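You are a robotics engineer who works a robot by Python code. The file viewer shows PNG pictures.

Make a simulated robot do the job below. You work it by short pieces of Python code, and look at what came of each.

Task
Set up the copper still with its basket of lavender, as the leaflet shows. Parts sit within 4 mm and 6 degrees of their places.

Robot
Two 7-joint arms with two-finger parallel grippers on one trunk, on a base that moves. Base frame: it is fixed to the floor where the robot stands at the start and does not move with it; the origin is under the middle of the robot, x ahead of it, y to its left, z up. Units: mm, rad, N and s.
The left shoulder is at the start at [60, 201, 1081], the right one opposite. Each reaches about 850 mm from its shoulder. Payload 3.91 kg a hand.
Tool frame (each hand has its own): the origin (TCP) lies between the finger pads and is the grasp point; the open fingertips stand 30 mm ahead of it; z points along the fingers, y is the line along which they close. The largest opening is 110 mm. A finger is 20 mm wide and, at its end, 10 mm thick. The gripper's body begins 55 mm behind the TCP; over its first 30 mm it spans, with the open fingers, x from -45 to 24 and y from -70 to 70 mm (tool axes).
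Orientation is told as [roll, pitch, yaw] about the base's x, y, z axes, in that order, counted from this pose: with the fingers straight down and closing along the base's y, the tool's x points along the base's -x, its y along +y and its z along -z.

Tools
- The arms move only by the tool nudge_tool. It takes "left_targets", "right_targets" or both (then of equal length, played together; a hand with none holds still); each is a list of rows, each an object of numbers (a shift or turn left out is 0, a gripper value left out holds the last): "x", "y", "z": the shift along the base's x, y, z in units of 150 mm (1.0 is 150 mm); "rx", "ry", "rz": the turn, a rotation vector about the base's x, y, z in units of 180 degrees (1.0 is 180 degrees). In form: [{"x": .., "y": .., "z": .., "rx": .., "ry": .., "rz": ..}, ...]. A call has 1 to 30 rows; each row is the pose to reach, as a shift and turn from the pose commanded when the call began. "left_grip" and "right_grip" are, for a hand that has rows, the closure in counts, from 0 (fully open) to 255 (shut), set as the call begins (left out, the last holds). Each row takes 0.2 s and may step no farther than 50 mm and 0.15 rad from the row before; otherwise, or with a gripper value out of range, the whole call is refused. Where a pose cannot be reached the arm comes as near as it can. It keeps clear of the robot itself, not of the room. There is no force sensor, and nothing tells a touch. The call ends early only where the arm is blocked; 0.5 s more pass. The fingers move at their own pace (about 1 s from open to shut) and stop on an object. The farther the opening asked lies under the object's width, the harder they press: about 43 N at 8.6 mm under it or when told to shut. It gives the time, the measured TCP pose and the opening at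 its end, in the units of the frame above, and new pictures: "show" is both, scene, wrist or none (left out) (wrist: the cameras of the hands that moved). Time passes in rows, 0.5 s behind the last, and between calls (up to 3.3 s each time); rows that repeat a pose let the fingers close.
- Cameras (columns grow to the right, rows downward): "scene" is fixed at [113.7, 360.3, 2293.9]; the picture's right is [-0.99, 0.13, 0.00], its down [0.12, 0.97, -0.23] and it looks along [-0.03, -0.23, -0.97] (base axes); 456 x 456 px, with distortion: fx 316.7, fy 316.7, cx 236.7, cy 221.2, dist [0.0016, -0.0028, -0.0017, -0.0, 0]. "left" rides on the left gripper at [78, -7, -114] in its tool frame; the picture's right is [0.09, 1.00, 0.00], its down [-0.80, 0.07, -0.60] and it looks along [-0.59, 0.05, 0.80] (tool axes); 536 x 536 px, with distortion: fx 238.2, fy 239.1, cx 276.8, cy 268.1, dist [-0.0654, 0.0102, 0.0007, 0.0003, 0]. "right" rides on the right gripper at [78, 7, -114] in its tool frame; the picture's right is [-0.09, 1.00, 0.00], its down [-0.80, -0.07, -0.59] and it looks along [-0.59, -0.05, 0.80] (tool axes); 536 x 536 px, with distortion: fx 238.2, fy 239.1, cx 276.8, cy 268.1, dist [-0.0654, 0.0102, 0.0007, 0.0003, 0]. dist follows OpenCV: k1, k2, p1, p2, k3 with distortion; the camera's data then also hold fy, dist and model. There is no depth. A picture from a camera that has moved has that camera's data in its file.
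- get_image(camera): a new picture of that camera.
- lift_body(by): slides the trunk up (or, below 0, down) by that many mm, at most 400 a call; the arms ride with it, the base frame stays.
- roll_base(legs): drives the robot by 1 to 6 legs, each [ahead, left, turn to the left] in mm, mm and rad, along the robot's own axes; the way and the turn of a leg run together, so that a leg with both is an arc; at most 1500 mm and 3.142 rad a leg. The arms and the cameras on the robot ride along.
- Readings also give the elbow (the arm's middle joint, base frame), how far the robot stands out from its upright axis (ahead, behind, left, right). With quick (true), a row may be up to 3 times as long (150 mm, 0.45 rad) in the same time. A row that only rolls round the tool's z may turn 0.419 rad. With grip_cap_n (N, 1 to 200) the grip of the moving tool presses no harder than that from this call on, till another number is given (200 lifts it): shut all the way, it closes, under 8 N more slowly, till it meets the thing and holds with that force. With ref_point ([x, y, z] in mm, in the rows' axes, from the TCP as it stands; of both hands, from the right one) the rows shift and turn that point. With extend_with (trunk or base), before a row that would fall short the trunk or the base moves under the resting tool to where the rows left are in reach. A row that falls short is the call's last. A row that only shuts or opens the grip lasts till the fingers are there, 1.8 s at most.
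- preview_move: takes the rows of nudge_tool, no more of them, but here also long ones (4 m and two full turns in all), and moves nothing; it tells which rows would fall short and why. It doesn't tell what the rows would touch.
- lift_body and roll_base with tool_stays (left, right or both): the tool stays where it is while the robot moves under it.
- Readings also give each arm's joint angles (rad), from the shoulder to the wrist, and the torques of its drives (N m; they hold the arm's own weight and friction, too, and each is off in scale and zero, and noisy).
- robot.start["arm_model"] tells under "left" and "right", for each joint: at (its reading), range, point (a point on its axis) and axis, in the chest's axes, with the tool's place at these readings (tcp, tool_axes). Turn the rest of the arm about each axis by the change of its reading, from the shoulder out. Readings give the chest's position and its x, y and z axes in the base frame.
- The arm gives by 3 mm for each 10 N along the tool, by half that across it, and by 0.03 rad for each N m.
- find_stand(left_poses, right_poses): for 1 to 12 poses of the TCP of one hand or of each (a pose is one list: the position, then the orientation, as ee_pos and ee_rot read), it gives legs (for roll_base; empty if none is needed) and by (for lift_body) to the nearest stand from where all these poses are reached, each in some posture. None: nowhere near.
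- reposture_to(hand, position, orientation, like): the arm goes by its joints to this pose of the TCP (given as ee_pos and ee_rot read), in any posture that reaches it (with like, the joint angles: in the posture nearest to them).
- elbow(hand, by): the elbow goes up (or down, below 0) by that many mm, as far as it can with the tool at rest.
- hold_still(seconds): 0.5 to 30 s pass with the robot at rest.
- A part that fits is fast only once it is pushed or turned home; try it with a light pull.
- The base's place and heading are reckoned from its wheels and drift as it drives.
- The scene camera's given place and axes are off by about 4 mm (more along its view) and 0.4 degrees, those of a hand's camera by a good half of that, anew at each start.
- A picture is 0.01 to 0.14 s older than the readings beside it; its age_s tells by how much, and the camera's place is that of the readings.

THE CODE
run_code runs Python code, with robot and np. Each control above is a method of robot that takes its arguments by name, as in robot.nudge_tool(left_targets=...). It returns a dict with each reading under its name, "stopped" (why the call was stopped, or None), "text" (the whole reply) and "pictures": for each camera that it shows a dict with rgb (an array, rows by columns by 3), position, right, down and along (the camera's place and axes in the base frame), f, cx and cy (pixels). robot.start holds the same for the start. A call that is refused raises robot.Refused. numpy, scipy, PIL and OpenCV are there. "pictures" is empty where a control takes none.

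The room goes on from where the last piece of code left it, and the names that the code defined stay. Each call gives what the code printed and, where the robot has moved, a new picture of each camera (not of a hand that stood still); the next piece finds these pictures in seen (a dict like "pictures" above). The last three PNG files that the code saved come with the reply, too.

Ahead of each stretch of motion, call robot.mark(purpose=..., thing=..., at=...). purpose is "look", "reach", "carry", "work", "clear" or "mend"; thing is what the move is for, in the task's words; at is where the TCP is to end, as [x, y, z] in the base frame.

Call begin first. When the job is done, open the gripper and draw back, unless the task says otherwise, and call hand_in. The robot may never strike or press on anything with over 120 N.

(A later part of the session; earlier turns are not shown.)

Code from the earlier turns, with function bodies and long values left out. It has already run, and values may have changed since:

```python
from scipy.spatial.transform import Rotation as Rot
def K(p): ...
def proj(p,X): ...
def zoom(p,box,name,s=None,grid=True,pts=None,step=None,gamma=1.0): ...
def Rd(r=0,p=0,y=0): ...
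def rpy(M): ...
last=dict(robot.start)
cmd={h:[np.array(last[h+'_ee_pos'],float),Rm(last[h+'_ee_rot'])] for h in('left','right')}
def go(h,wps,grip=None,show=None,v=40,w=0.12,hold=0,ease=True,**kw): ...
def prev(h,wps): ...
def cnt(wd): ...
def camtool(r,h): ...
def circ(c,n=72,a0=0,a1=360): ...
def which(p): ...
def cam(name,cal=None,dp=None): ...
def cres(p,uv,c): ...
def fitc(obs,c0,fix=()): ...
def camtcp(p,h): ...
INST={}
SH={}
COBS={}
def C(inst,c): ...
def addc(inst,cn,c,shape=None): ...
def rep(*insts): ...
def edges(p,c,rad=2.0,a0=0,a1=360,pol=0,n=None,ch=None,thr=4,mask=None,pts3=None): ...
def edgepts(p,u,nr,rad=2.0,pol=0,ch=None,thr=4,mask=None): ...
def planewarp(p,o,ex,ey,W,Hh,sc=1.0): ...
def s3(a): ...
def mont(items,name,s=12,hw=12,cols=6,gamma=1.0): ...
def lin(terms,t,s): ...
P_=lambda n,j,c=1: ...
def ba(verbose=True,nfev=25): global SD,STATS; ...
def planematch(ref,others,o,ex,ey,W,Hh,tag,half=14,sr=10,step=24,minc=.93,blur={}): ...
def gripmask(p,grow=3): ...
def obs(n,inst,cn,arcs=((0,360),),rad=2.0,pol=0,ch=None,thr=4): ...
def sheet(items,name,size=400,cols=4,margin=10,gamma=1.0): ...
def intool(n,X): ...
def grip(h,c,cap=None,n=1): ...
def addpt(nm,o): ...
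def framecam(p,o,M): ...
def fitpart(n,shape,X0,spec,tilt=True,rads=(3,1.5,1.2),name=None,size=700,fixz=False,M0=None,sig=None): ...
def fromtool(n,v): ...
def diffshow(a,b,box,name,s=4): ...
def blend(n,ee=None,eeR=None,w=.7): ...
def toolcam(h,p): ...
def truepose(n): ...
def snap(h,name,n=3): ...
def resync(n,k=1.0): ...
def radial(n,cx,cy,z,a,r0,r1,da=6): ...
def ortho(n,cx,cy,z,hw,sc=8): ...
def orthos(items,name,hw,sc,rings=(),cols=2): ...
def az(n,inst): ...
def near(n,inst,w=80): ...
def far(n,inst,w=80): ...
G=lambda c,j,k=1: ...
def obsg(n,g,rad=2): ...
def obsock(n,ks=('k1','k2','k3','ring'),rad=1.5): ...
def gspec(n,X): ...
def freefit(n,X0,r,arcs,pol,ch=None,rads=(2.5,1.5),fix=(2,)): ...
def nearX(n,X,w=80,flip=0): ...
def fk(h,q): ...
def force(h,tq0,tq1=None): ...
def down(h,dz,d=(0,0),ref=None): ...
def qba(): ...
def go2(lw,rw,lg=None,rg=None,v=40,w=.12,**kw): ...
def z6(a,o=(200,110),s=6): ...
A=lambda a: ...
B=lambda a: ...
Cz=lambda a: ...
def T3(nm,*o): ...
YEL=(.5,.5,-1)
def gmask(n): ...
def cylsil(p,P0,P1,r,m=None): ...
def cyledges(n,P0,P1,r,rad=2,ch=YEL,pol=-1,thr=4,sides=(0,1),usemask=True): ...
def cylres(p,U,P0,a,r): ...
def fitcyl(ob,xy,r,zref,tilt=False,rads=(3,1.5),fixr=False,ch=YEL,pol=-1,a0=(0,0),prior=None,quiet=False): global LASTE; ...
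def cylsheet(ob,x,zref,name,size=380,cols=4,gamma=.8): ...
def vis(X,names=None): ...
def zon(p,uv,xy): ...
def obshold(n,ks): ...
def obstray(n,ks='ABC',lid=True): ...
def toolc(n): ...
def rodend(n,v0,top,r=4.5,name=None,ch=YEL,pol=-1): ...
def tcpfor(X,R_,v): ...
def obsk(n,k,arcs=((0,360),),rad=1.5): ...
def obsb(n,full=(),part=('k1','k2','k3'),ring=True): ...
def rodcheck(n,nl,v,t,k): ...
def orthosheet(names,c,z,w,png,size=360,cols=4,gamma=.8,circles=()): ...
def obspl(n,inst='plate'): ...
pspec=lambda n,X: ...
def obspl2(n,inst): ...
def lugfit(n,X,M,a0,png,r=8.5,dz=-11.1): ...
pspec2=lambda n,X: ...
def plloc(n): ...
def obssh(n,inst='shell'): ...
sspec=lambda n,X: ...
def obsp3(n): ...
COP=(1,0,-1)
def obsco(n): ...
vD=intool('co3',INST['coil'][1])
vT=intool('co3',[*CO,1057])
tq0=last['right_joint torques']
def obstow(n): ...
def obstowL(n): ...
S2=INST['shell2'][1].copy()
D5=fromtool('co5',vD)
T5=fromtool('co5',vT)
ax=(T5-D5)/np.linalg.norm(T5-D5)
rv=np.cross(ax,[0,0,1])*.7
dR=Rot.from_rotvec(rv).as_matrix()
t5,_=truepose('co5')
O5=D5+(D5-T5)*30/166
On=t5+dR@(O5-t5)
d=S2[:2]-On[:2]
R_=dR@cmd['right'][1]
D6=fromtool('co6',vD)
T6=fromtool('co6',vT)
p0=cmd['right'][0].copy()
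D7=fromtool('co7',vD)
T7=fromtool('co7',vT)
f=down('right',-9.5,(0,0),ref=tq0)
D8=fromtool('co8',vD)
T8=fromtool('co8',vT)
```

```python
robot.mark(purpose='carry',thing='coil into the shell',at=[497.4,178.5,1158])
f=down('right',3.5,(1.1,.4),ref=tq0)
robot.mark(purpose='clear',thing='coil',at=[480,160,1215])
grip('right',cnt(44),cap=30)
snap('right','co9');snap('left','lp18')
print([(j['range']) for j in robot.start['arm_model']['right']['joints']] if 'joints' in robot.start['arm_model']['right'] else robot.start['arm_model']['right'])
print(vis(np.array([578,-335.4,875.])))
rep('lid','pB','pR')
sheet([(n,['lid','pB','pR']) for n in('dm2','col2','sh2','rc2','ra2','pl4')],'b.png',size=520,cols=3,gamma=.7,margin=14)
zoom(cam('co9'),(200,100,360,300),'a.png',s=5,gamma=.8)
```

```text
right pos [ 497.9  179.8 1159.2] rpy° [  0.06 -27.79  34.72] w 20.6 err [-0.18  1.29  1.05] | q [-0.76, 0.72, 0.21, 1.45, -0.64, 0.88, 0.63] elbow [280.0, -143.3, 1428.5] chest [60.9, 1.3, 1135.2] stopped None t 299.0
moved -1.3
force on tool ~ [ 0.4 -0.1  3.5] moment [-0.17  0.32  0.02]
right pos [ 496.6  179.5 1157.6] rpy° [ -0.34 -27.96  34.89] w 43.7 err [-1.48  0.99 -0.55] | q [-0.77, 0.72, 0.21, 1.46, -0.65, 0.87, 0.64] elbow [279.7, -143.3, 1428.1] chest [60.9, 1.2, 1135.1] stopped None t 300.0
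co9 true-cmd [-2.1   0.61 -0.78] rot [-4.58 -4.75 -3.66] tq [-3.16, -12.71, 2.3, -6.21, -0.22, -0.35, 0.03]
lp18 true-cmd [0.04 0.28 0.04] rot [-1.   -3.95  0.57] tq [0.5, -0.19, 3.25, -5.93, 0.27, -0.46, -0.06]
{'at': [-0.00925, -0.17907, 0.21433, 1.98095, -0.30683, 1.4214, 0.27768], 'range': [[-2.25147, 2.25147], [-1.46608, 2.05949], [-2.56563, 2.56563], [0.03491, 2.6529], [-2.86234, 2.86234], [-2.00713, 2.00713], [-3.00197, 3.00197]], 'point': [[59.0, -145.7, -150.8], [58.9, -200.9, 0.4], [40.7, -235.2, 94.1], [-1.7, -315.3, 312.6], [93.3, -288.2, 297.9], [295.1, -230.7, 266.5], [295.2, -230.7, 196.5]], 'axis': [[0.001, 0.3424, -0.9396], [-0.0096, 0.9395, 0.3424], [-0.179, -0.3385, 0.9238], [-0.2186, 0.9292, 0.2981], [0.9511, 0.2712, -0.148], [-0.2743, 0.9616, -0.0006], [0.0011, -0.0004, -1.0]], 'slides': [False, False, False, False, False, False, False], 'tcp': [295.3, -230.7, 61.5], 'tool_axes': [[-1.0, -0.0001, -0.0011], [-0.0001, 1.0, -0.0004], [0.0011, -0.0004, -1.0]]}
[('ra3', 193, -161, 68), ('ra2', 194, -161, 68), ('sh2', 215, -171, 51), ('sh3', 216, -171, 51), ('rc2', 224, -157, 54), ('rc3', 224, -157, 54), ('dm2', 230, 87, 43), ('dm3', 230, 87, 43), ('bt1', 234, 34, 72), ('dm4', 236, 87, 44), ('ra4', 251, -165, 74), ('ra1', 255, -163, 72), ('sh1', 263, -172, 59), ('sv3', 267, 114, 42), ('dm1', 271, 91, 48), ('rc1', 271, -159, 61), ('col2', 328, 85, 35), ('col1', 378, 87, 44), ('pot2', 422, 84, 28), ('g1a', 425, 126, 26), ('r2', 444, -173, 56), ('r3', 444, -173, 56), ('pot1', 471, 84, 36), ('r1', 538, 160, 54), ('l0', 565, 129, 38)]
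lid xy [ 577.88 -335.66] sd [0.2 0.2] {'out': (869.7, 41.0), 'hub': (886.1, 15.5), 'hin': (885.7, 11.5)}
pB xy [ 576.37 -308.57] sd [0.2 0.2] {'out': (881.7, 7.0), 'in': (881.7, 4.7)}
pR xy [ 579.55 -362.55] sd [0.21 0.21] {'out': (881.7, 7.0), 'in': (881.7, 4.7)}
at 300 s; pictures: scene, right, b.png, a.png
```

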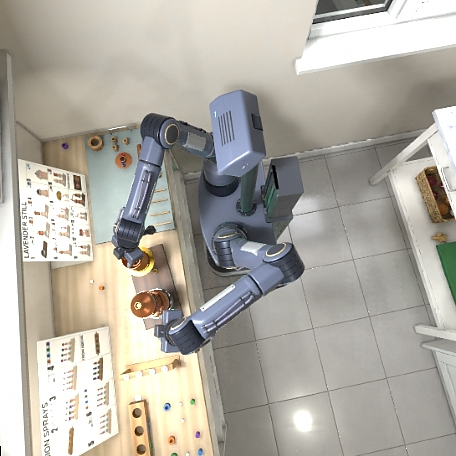

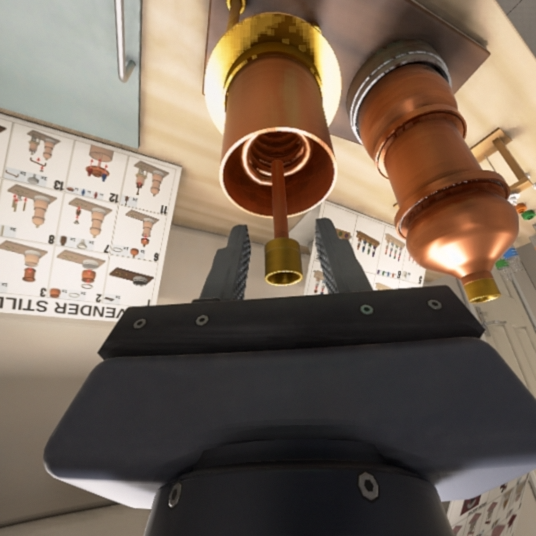

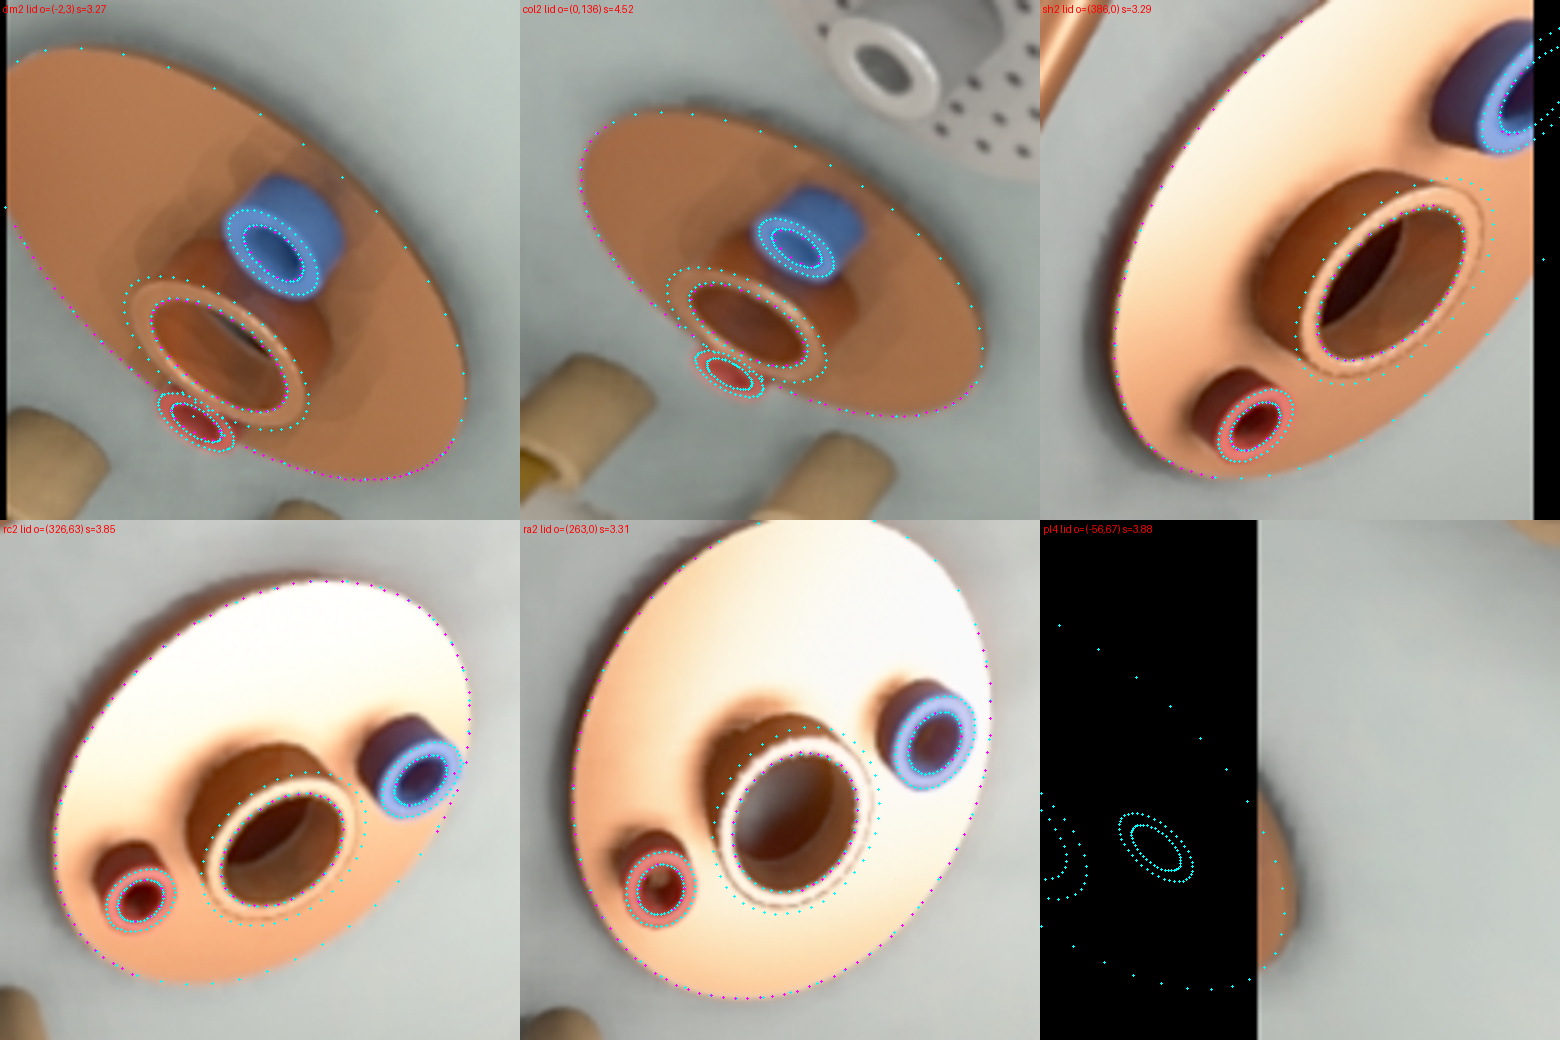

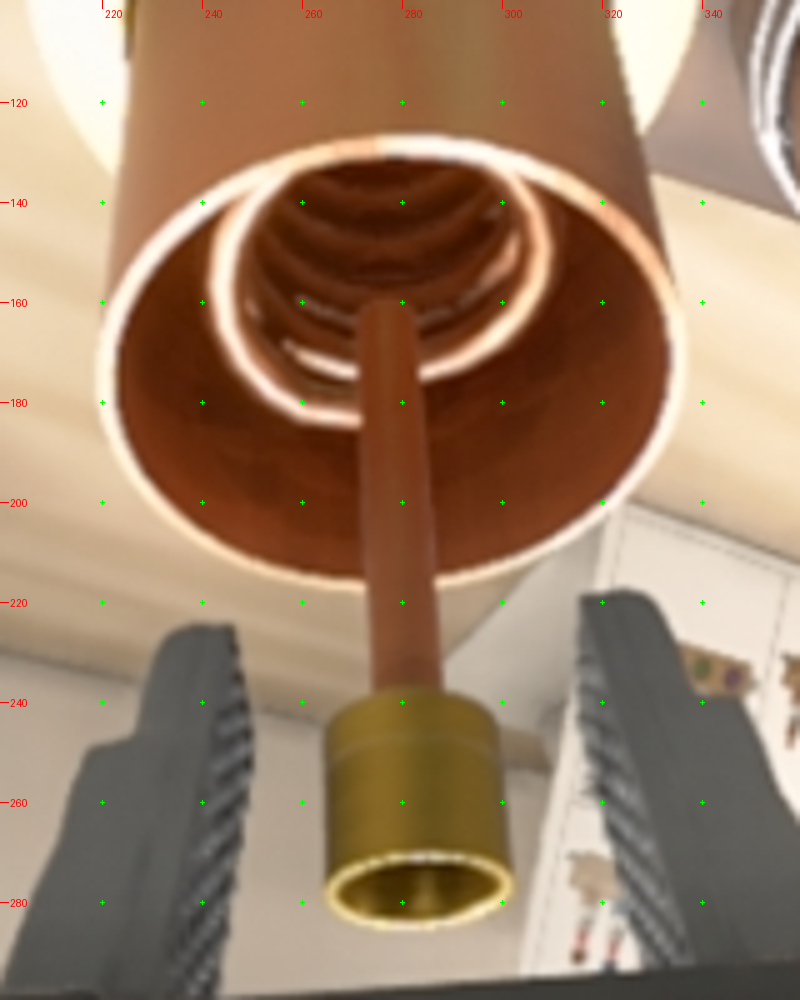

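```python
SH[('lid','hub')]=np.array([SH[('lid','hin')][0],14.2])
obstow('co9');obs('co9','shell2','in',pol=1,rad=2,arcs=((0,360),));obstowL('lp18');obs('lp18','shell2','in',arcs=near('lp18','shell2',80),pol=1,rad=2);qba()
xs=fitcyl([('co9',1152,1164),('lp18',1152,1164)],(497,178.5),10.3,1160,ch=YEL,rads=(3,1.5));cylsheet([('co9',1152,1164),('lp18',1152,1164)],xs,1160,'a.png',size=500)
xp=fitcyl([('co9',1112,1140),('lp18',1112,1135)],(497,178.5),4,1125,ch=COP,rads=(3,1.5))
print(zon(cam('co9'),(283.6,277.3),xs[:2]))
INST['sock']=['sock',np.array([xs[0],xs[1],1168.3])];SH[('sock','top')]=np.array([0,10.3]);SH[('sock','in')]=np.array([0,8.9])
INST['domeH']=['dome',np.array([464,354.3,1168.])]
print(vis(np.array([464,354.3,1168.])))
sheet([('co9','sock'),('lp18','sock')]+[(n,'domeH') for n in('co4','co5','co9','lp18','dm7','lp14')],'b.png',size=380,cols=4,margin=6)
```

```text
cyl xy [500.12 180.79] tilt/100 [-0.  0.] r 9.81 sd [197.88 129.4    0.     0.    18.47] n [14, 0] med 0.07
cyl xy [496.3  178.05] tilt/100 [-0.  0.] r 4.08 sd [0.31 0.21 0.   0.   0.22] n [12, 4] med 0.05
[ 500.19  180.69 1167.71]
[('dm6', 149, 175, 29), ('dm7', 149, 175, 29), ('dm5', 164, 176, 36), ('co6', 261, -105, 16), ('co5', 267, -106, 19), ('co4', 297, -105, 32), ('lp1', 309, 160, 36), ('lp7', 309, 159, 36)]
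at 300 s; pictures: a.png, b.png
```

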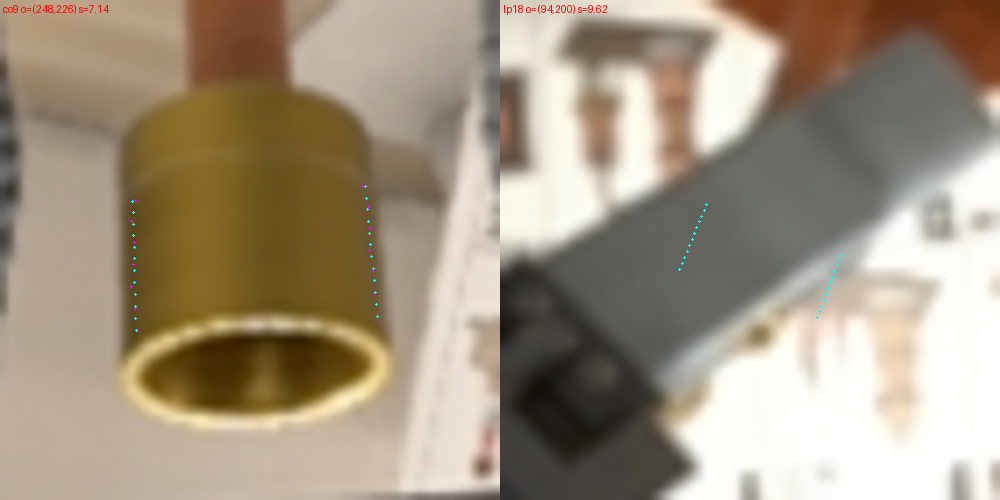

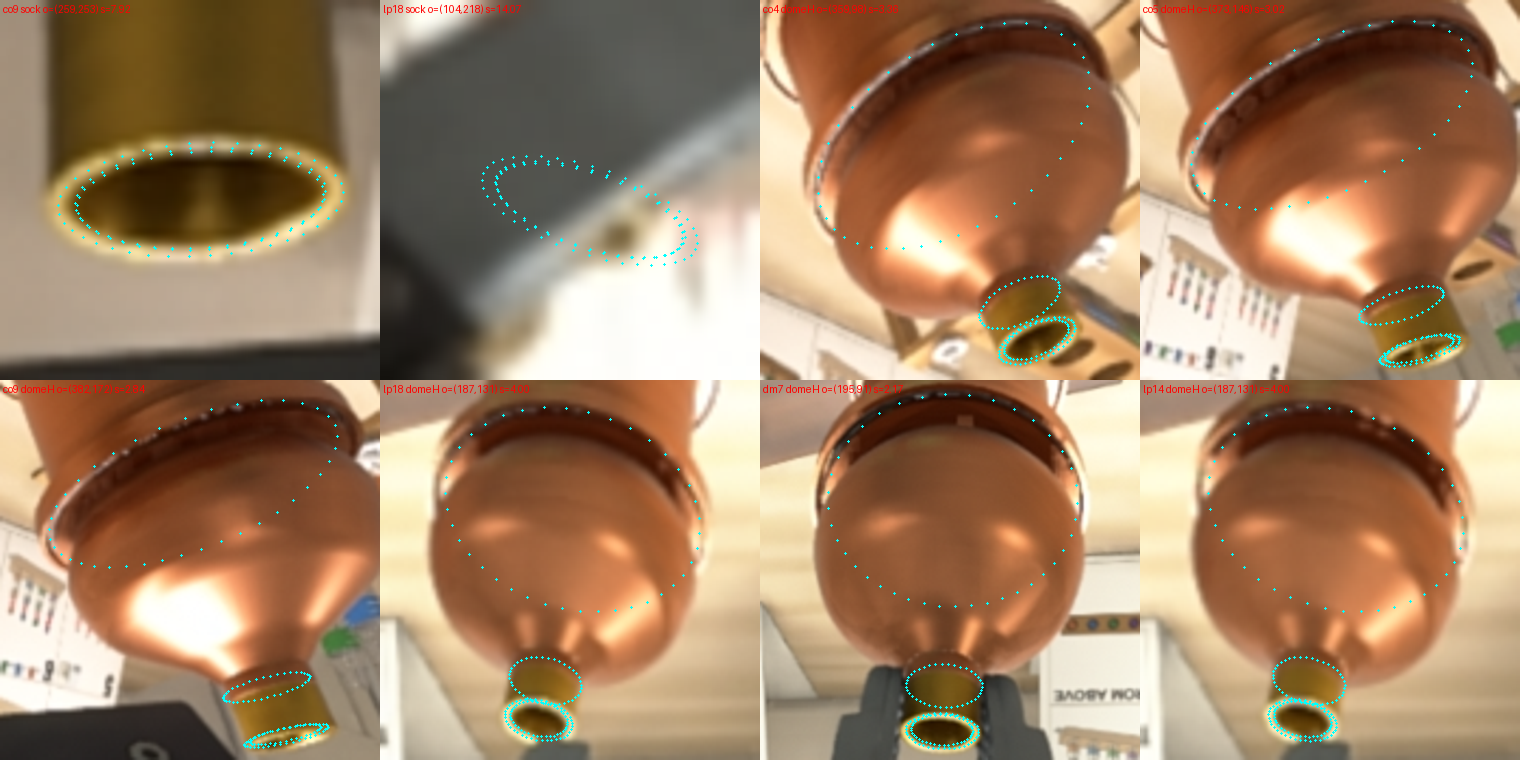

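```python
LC=INST['lid'][1][:2].copy();Rl=Rd(0,-15,70);fl=np.array([np.cos(np.radians(70)),np.sin(np.radians(70))]);GL=LC-6.2*fl
p0=cmd['right'][0].copy()
robot.mark(purpose='reach',thing='lid',at=[*GL,902.6])
wps=[(p0+[-10,-8,40],None,18),(p0+[0,-60,52],Rd(0,-26,40),28),([555,-200,1100],Rd(0,-18,60)),([GL[0]-1,GL[1]+8,985],Rl,32),([*GL,945],Rl,18)]
prev('right',wps+[([*GL,902.6],Rl)])
r=go('right',wps)
snap('right','ld1');snap('left','lp19')
def obslid(n,inst='lid',pb='pB',pr='pR'):
    obs(n,inst,'out',pol=0,rad=2.5,arcs=((0,360),));obs(n,inst,'hin',pol=1,rad=2.5);obs(n,pb,'in',pol=1,rad=2);obs(n,pr,'in',pol=1,rad=2)
obslid('ld1');obstowL('lp19');qba();print(truepose('ld1')[0]-cmd['right'][0])
INST['sock'][1]=np.array([496.6,178.3,1168.3])
sheet([('ld1',['lid','pB','pR']),('lp19','sock')],'a.png',size=600,margin=12)
```

```text
every row is in reach
right pos [ 576.9 -339.3  944.6] rpy° [ -0.17 -15.07  70.02] w 43.7 err [ 1.14  2.19 -0.4 ] | q [0.56, 0.72, 0.27, 1.5, -0.33, 0.84, -1.39] elbow [310.7, -398.8, 1330.2] chest [60.5, -1.5, 1137.5] stopped None t 305.6
ld1 true-cmd [ 0.8   1.25 -0.28] rot [-1.13 -2.37 -0.89] tq [-4.63, -14.86, 3.27, -3.83, 0.18, 0.04, 0.06]
lp19 true-cmd [ 0.88 -1.45 -0.35] rot [ 0.32 -3.86 -1.32] tq [0.36, 0.21, 2.99, -6.43, 0.31, -0.48, -0.05]
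few edges lp19 k1 in
few edges lp19 k2 in
[0.44 0.91 0.04]
at 306 s; pictures: scene, right, a.png
```

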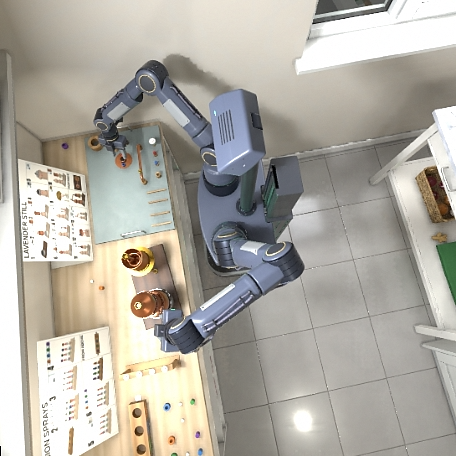

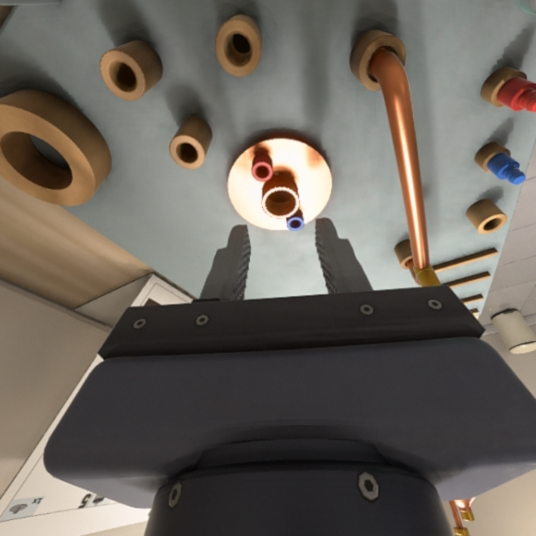

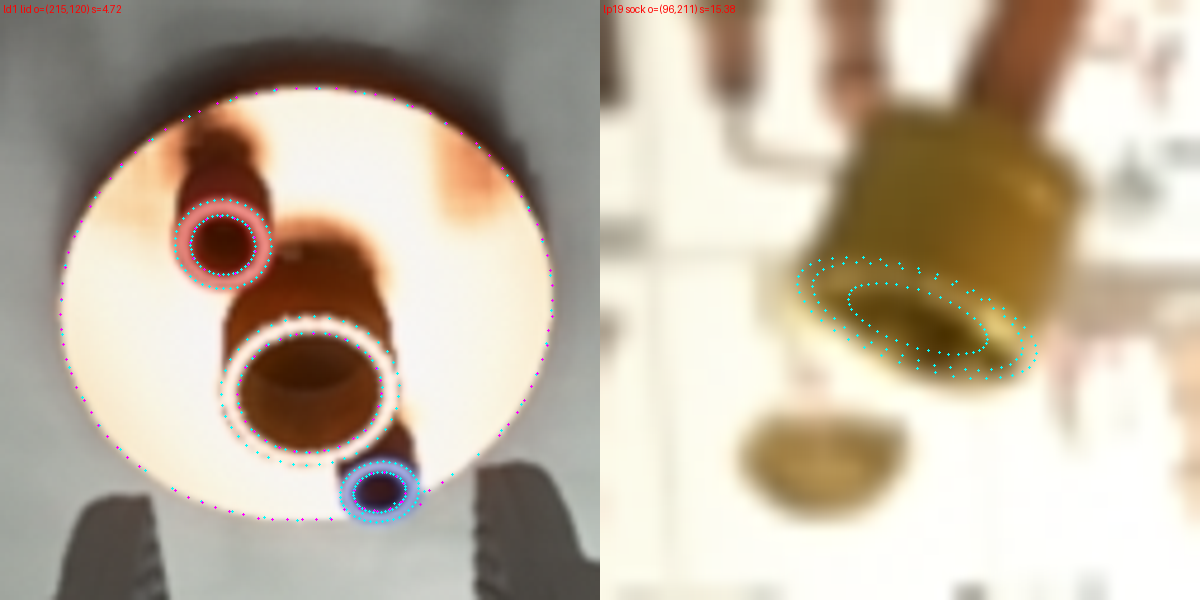

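```python
print({k:v for k,v in SH.items() if k[0]=='sock'})
SH.pop(('sock','top'));INST.pop('sock')
for k in [k for k in COBS if k[0]=='lp19']: COBS.pop(k)
qba();obstowL('lp19');obs('lp19','shell2','in',arcs=near('lp19','shell2',80),pol=1,rad=2);qba();rep('k1','k2','k3')
ob=[('co9',1152,1163),('lp19',1152,1163)]
xs=fitcyl(ob,(496.6,178.3),10.8,1160,ch=(0,0,1),pol=1,rads=(3,1.5));cylsheet(ob,xs,1160,'a.png',size=500)
ob=[('co9',1112,1140),('lp19',1110,1140)]
xp=fitcyl(ob,(496.6,178.3),4,1125,ch=(0,0,1),pol=1,rads=(3,1.5));cylsheet(ob,xp,1125,'b.png',size=500)
print(zon(cam('co9'),(283.6,277.3),xs[:2]),zon(cam('lp19'),(96+310/15.38-.5,211+328/15.38-.5),xs[:2]))
```

```text
{('sock', 'out'): array([-0.19,  9.07]), ('sock', 'in'): array([0., 6.]), ('sock', 'top'): array([ 0. , 10.3])}
k1 xy [481.91 131.13] sd [0.18 0.18] {'out': (883.6, 9.1), 'in': (883.8, 6.0)}
k2 xy [465.14 215.9 ] sd [0.19 0.19] {'out': (883.6, 9.1), 'in': (883.8, 6.0)}
k3 xy [546.8  187.98] sd [0.21 0.2 ] {'out': (883.6, 9.1), 'in': (883.8, 6.0)}
cyl xy [496.29 178.17] tilt/100 [-0.  0.] r 10.32 sd [0.15 0.1  0.   0.   0.18] n [12, 10] med 0.04
cyl xy [496.56 178.18] tilt/100 [-0.  0.] r 4.21 sd [0.18 0.12 0.   0.   0.2 ] n [22, 11] med 0.1
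[ 496.27  178.19 1169.75] [ 496.3   178.18 1169.34]
at 306 s; pictures: a.png, b.png
```

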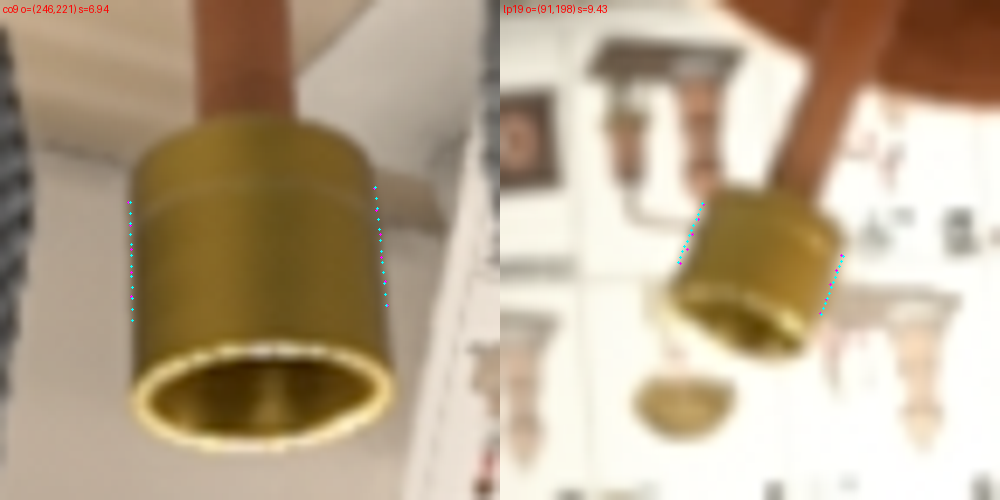

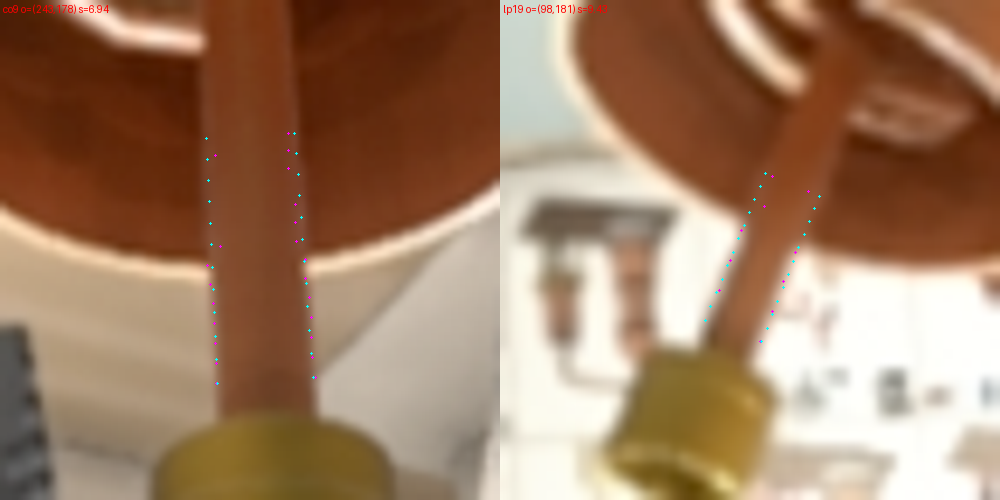

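```python
CS=np.array([496.3,178.2,1169.5])
resync('ld1',.8);LC=INST['lid'][1][:2].copy();GL=LC-6.2*fl
r=go('right',[([*GL,922],Rl,12),([*GL,902.6],Rl,9)])
snap('right','ld2');obslid('ld2');obshold('ld2','ABC');qba()
off=intool('ld2',[*LC,878]);print('hub in tool',off,'want',(np.r_[LC,878]-np.r_[GL,902.6])@Rl,truepose('ld2')[0])
if abs(off[1])<1.6:
    grip('right',255,cap=14)
    snap('right','ld3');obshold('ld3','ABC');qba()
    diffshow('ld2','ld3',(190,130,380,320),'a.png',4)
```

```text
resync [0.35 0.74 0.04] [-0.77 -2.23 -1.06]
right pos [ 576.2 -341.2  902.6] rpy° [ -0.17 -15.07  70.02] w 43.7 err [0.45 0.23 0.  ] | q [0.57, 0.81, 0.25, 1.5, -0.35, 0.75, -1.4] elbow [323.6, -406.5, 1310.0] chest [60.6, -1.6, 1137.5] stopped None t 307.1
ld2 true-cmd [ 0.09 -0.01  0.2 ] rot [-0.62 -2.56 -0.53] tq [-4.28, -15.19, 3.4, -3.35, 0.19, 0.0, -0.01]
hub in tool [ 0.33  0.25 25.33] want [ 0.38  0.   25.37] [ 575.91 -341.53  902.56]
right pos [ 575.9 -341.1  902.2] rpy° [  0.11 -14.9   70.07] w 28.3 err [ 0.15  0.33 -0.4 ] | q [0.57, 0.81, 0.25, 1.5, -0.35, 0.76, -1.4] elbow [323.6, -406.5, 1310.0] chest [60.6, -1.6, 1137.4] stopped None t 309.2
ld3 true-cmd [-0.07 -0.13 -0.6 ] rot [-1.43  2.13  0.9 ] tq [-4.83, -15.08, 3.49, -4.1, 0.26, 0.15, 0.03]
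at 309 s; pictures: scene, right, a.png
```

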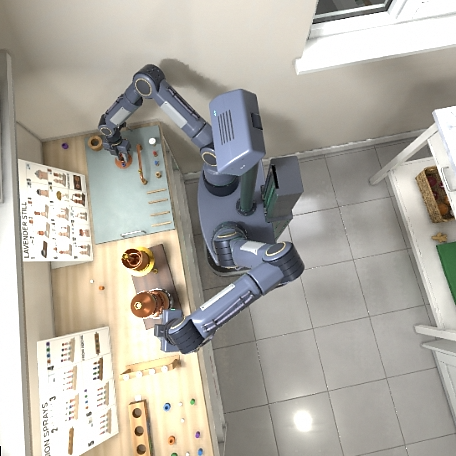

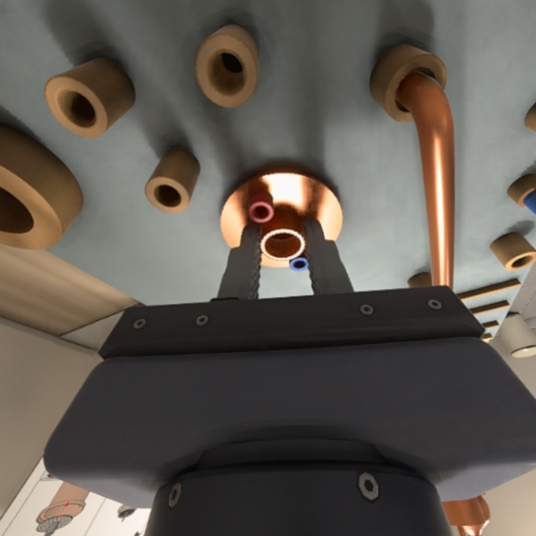

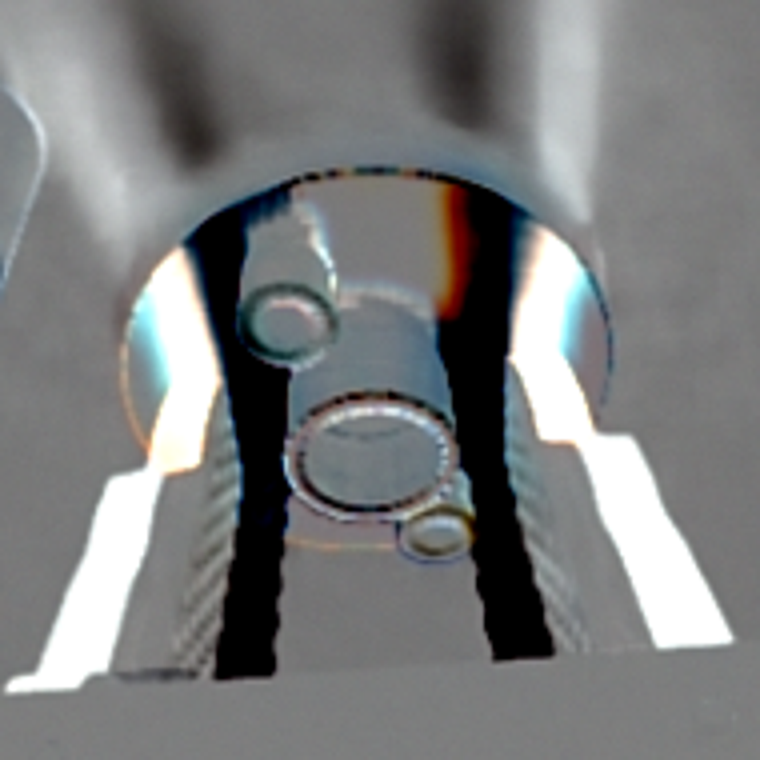

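```python
robot.mark(purpose='carry',thing='lid over the coil pipe onto the shell',at=[495,172,1134])
lspec=lambda n,X:{'hin':(1,None,None),'out':(-1,nearX(n,X,100),None)}
Xl,Ml=fitpart('ld3','lid',INST['lid'][1],lspec('ld3',INST['lid'][1]),tilt=False,name='c.png');print(INST['lid'][1],C('lid','out'))
def ports(n,X,a0,dz=None):
    out=[]
    dz=C('pB','in')[2]-INST['lid'][1][2]
    for a in(a0,a0+180):
        c,U=freefit(n,X+[27.05*np.cos(np.radians(a)),27.05*np.sin(np.radians(a)),dz],4.7,((0,360),),1,rads=(2,1.2),fix=(2,3));out.append(c[:3])
    d=out[0]-out[1];a=np.degrees(np.arctan2(d[1],d[0]));print('ports azimuth',round(a,2),'mid',(out[0]+out[1])/2);return a,out
a3,pp=ports('ld3',Xl,93.4)
vL=intool('ld3',Xl);t3,R3=truepose('ld3');nL=np.array([0,0,1.])@R3;vPB=intool('ld3',pp[0]);vPR=intool('ld3',pp[1])
Rp=Rot.from_rotvec([0,0,np.radians(101-a3)]).as_matrix()@R3
zl=1178.5+(INST['lid'][1][2]-C('lid','out')[2])
tg=tcpfor([*CS[:2],zl],Rp,vL);print(tg,rpy(Rp))
p0=cmd['right'][0].copy()
wps=[(p0+[0,0,22],None,10),(p0+[-2,14,90],None,22),([545,-130,1150],Rd(0,-15,73),32),([505,70,1238],Rp,30),([tg[0]+1,tg[1]-6,1232],Rp,22),(tg,Rp,9)]
prev('right',wps)
r=go('right',wps)
snap('right','ld4');snap('left','lp20')
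zoom(cam('ld4'),(170,20,390,300),'a.png',s=4,gamma=.8)
zoom(cam('lp20'),(50,160,170,300),'b.png',s=7)
```

```text
ld3 lid world [ 577.57 -335.76  869.91] tool [ 2.37 -0.05 32.67] axis [  -0.    0. 1000.] med 0.11 {'hin': 26, 'out': 58}
[ 577.89 -335.59  869.72] [ 577.89 -335.59  869.72   41.02]
ld3 c [ 575.92 -308.67  881.92    4.7 ] tool [-24.77  10.79  27.49] rms 0.2 10
ld3 c [ 579.29 -362.55  881.92    4.7 ] tool [ 23.03 -10.8   14.72] rms 0.24 14
ports azimuth 93.58 mid [ 577.6  -335.61  881.92]
[ 494.99  172.24 1210.68] [ 0.   -0.26  1.35]
every row is in reach
right pos [ 495.4  173.2 1209.9] rpy° [  0.23 -14.84  77.23] w 28.3 err [ 0.41  0.96 -0.78] | q [-0.61, 0.82, 0.43, 1.09, -0.42, 1.35, -0.33] elbow [320.3, -146.4, 1400.1] chest [61.6, 2.1, 1136.6] stopped None t 316.1
ld4 true-cmd [ 0.25  0.55 -0.62] rot [-1.59  1.75 -2.16] tq [-3.67, -13.93, 3.18, -6.61, 0.15, -0.11, -0.02]
lp20 true-cmd [-0.34  0.6  -1.21] rot [-0.21 -4.29  0.82] tq [0.44, 0.35, 2.84, -6.12, 0.26, -0.48, -0.07]
at 316 s; pictures: scene, right, c.png, a.png, b.png
```

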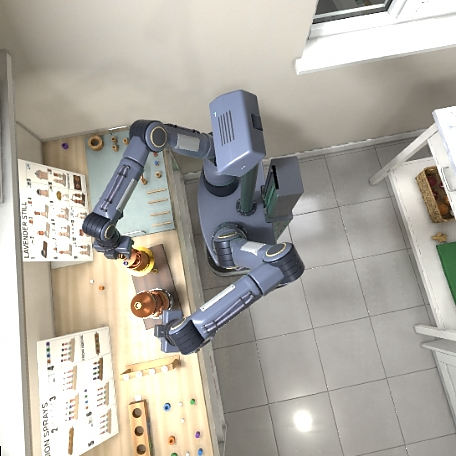

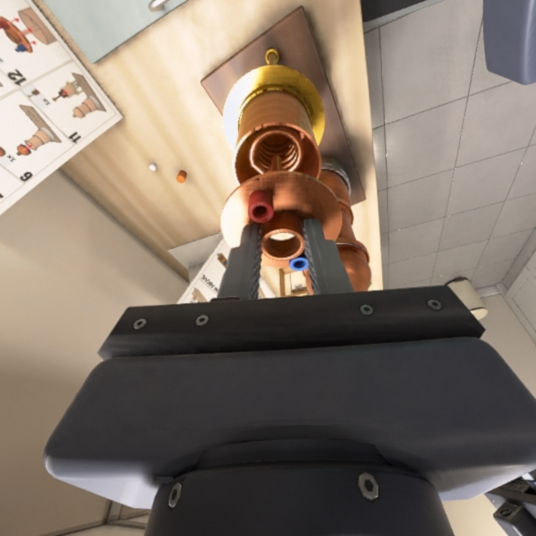

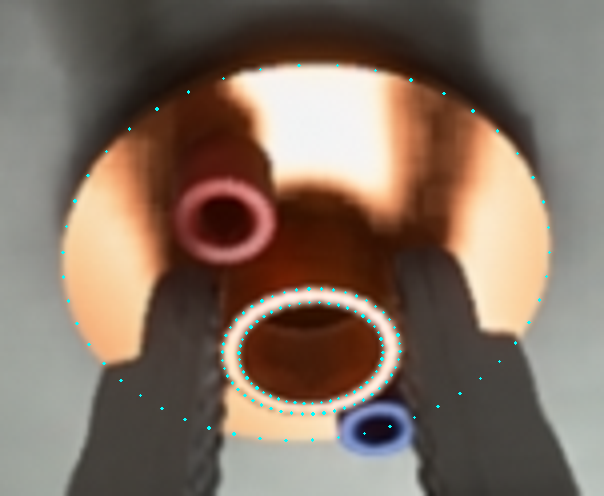

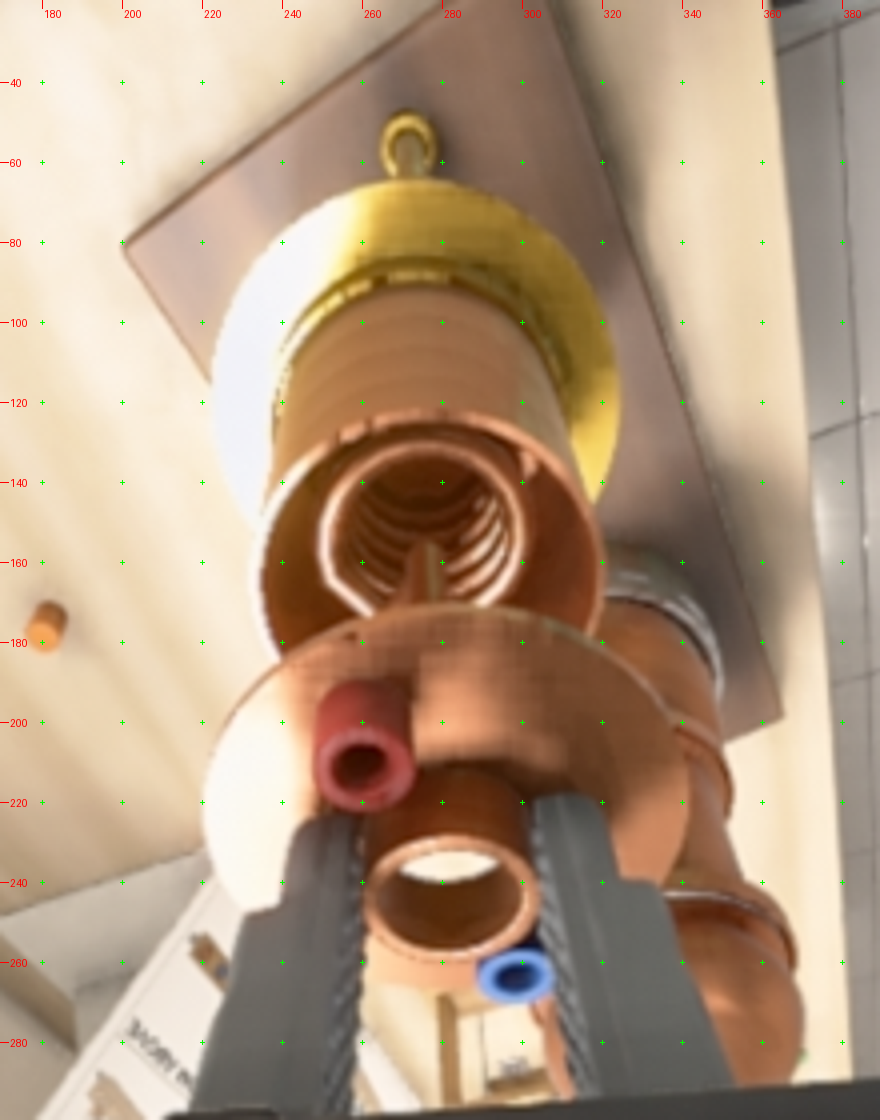

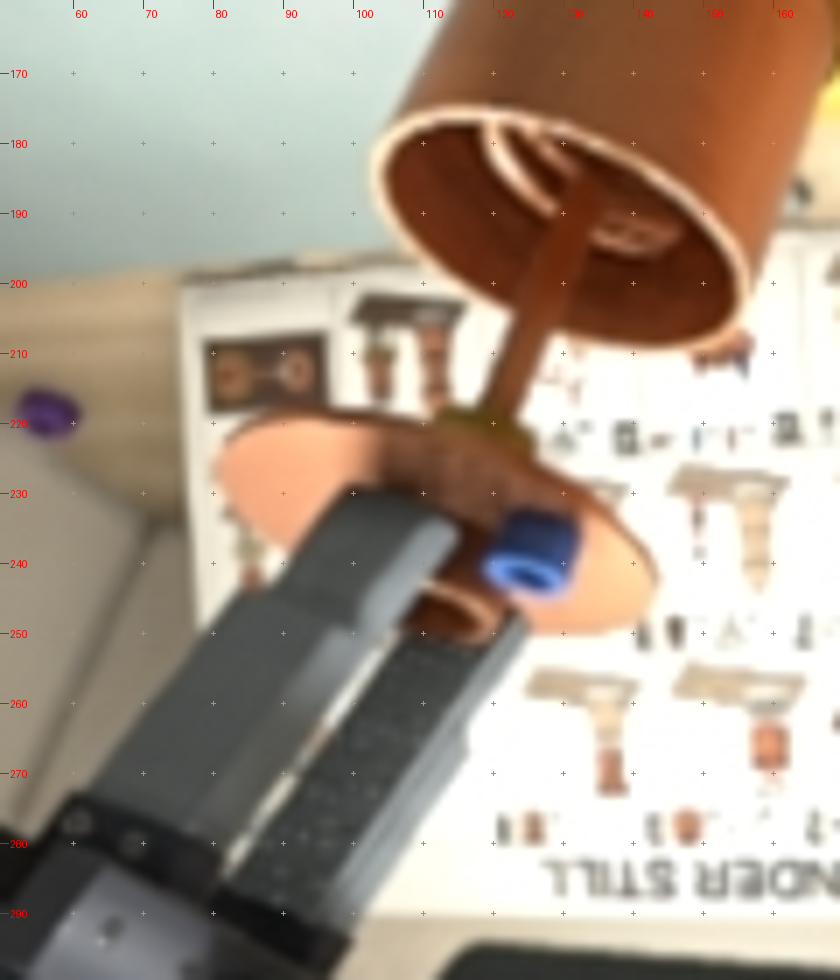

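```python
def obstow2(n):
    a=az(n,'plate3');obs(n,'plate3','out',arcs=((a-100,a+100),),pol=0,rad=2)
    obs(n,'shell2','in',arcs=near(n,'shell2',100),pol=1,rad=2)
obstow2('ld4');obsk('ld4','k1',near('ld4','k1',110));obstowL('lp20');obs('lp20','shell2','in',arcs=((0,360),),pol=1,rad=2);qba()
L4=fromtool('ld4',vL);print('lid',L4,'normal',truepose('ld4')[1]@nL*1000,'socket',CS,'shell',INST['shell2'][1])
X4,M4=fitpart('ld4','lid',L4,{'hin':(1,nearX('ld4',L4,80,180),None),'out':(0,nearX('ld4',L4,100),None)},tilt=False)
for n,png,box,s in(('ld4','a.png',(210,110,350,280),6),('lp20','b.png',(72,170,162,260),11)):
    p=cam(n);u=np.vstack([proj(p,circ(C('shell2',c),70)) for c in('in',)]+[proj(p,circ([*L4,41],70)),proj(p,circ([*L4[:2],L4[2]+16,11.5],30)),proj(p,circ([*fromtool('ld4',vPB),4.7],14)),proj(p,circ([*CS[:2],1149,10.4],24))]+[proj(p,S_) for S_,X in cylsil(p,[*CS[:2],1085],[*CS[:2],1149],4.1,14)])
    zoom(p,box,png,s=s,pts=u,grid=False,gamma=.8)
```

```text
lid [ 495.96  178.53 1177.8 ] normal [   2.53    1.28 1000.  ] socket [ 496.3  178.2 1169.5] shell [ 496.49  178.52 1097.86]
ld4 lid world [ 496.13  178.91 1177.56] tool [ 2.04 -0.14 33.01] axis [   0.   -0. 1000.] med 0.14 {'hin': 11, 'out': 57}
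at 316 s; pictures: a.png, b.png
```

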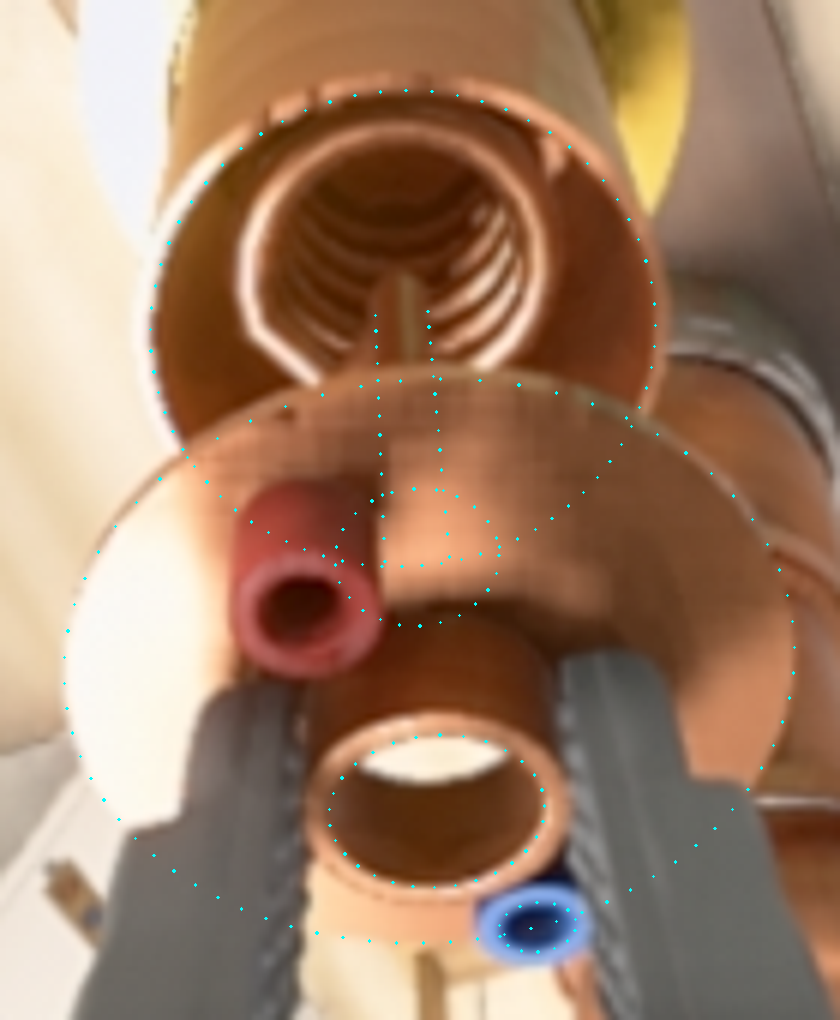

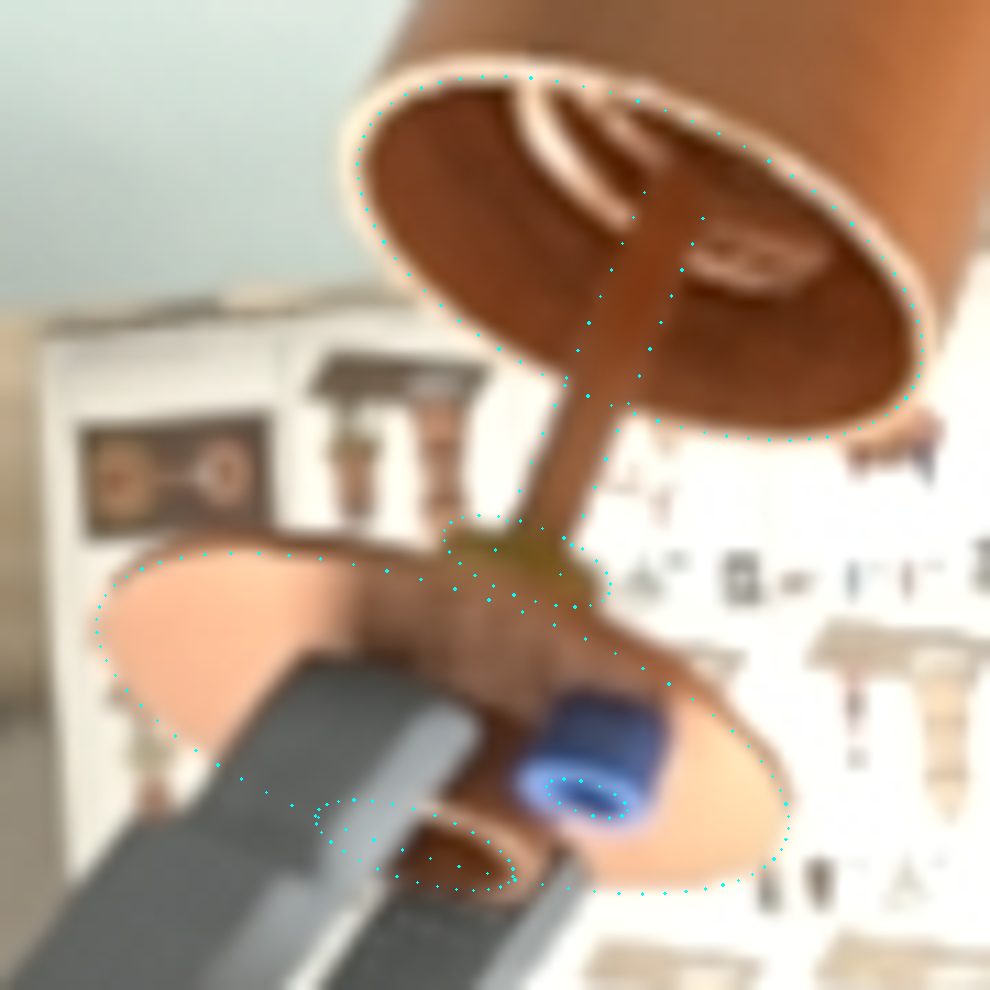

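```python
tq0=last['right_joint torques'];p0=cmd['right'][0].copy()
r=go('right',[(p0+[.25,-.5,-3],None,3),(p0+[.25,-.5,-14],None,4)],ease=False);f=force('right',tq0)
snap('right','ld5');obstow2('ld5');obsk('ld5','k1',near('ld5','k1',110));qba()
print('lid',fromtool('ld5',vL))
zoom(cam('ld5'),(210,110,350,280),'a.png',s=6,gamma=.8)
```

```text
right pos [ 495.4  171.5 1197. ] rpy° [  0.23 -14.84  77.23] w 28.3 err [ 0.16 -0.24  0.32] | q [-0.6, 0.82, 0.42, 1.13, -0.42, 1.31, -0.33] elbow [322.7, -152.1, 1402.1] chest [61.7, 2.1, 1136.6] stopped None t 317.1
force on tool ~ [-0.1 -1.2 -0.1] moment [0.31 0.05 0.1 ]
ld5 true-cmd [ 0.13 -0.71 -0.18] rot [-1.19  1.88 -2.6 ] tq [-4.26, -13.6, 3.06, -6.67, 0.06, -0.08, 0.05]
lid [ 496.21  176.56 1163.96]
at 317 s; pictures: scene, right, a.png
```

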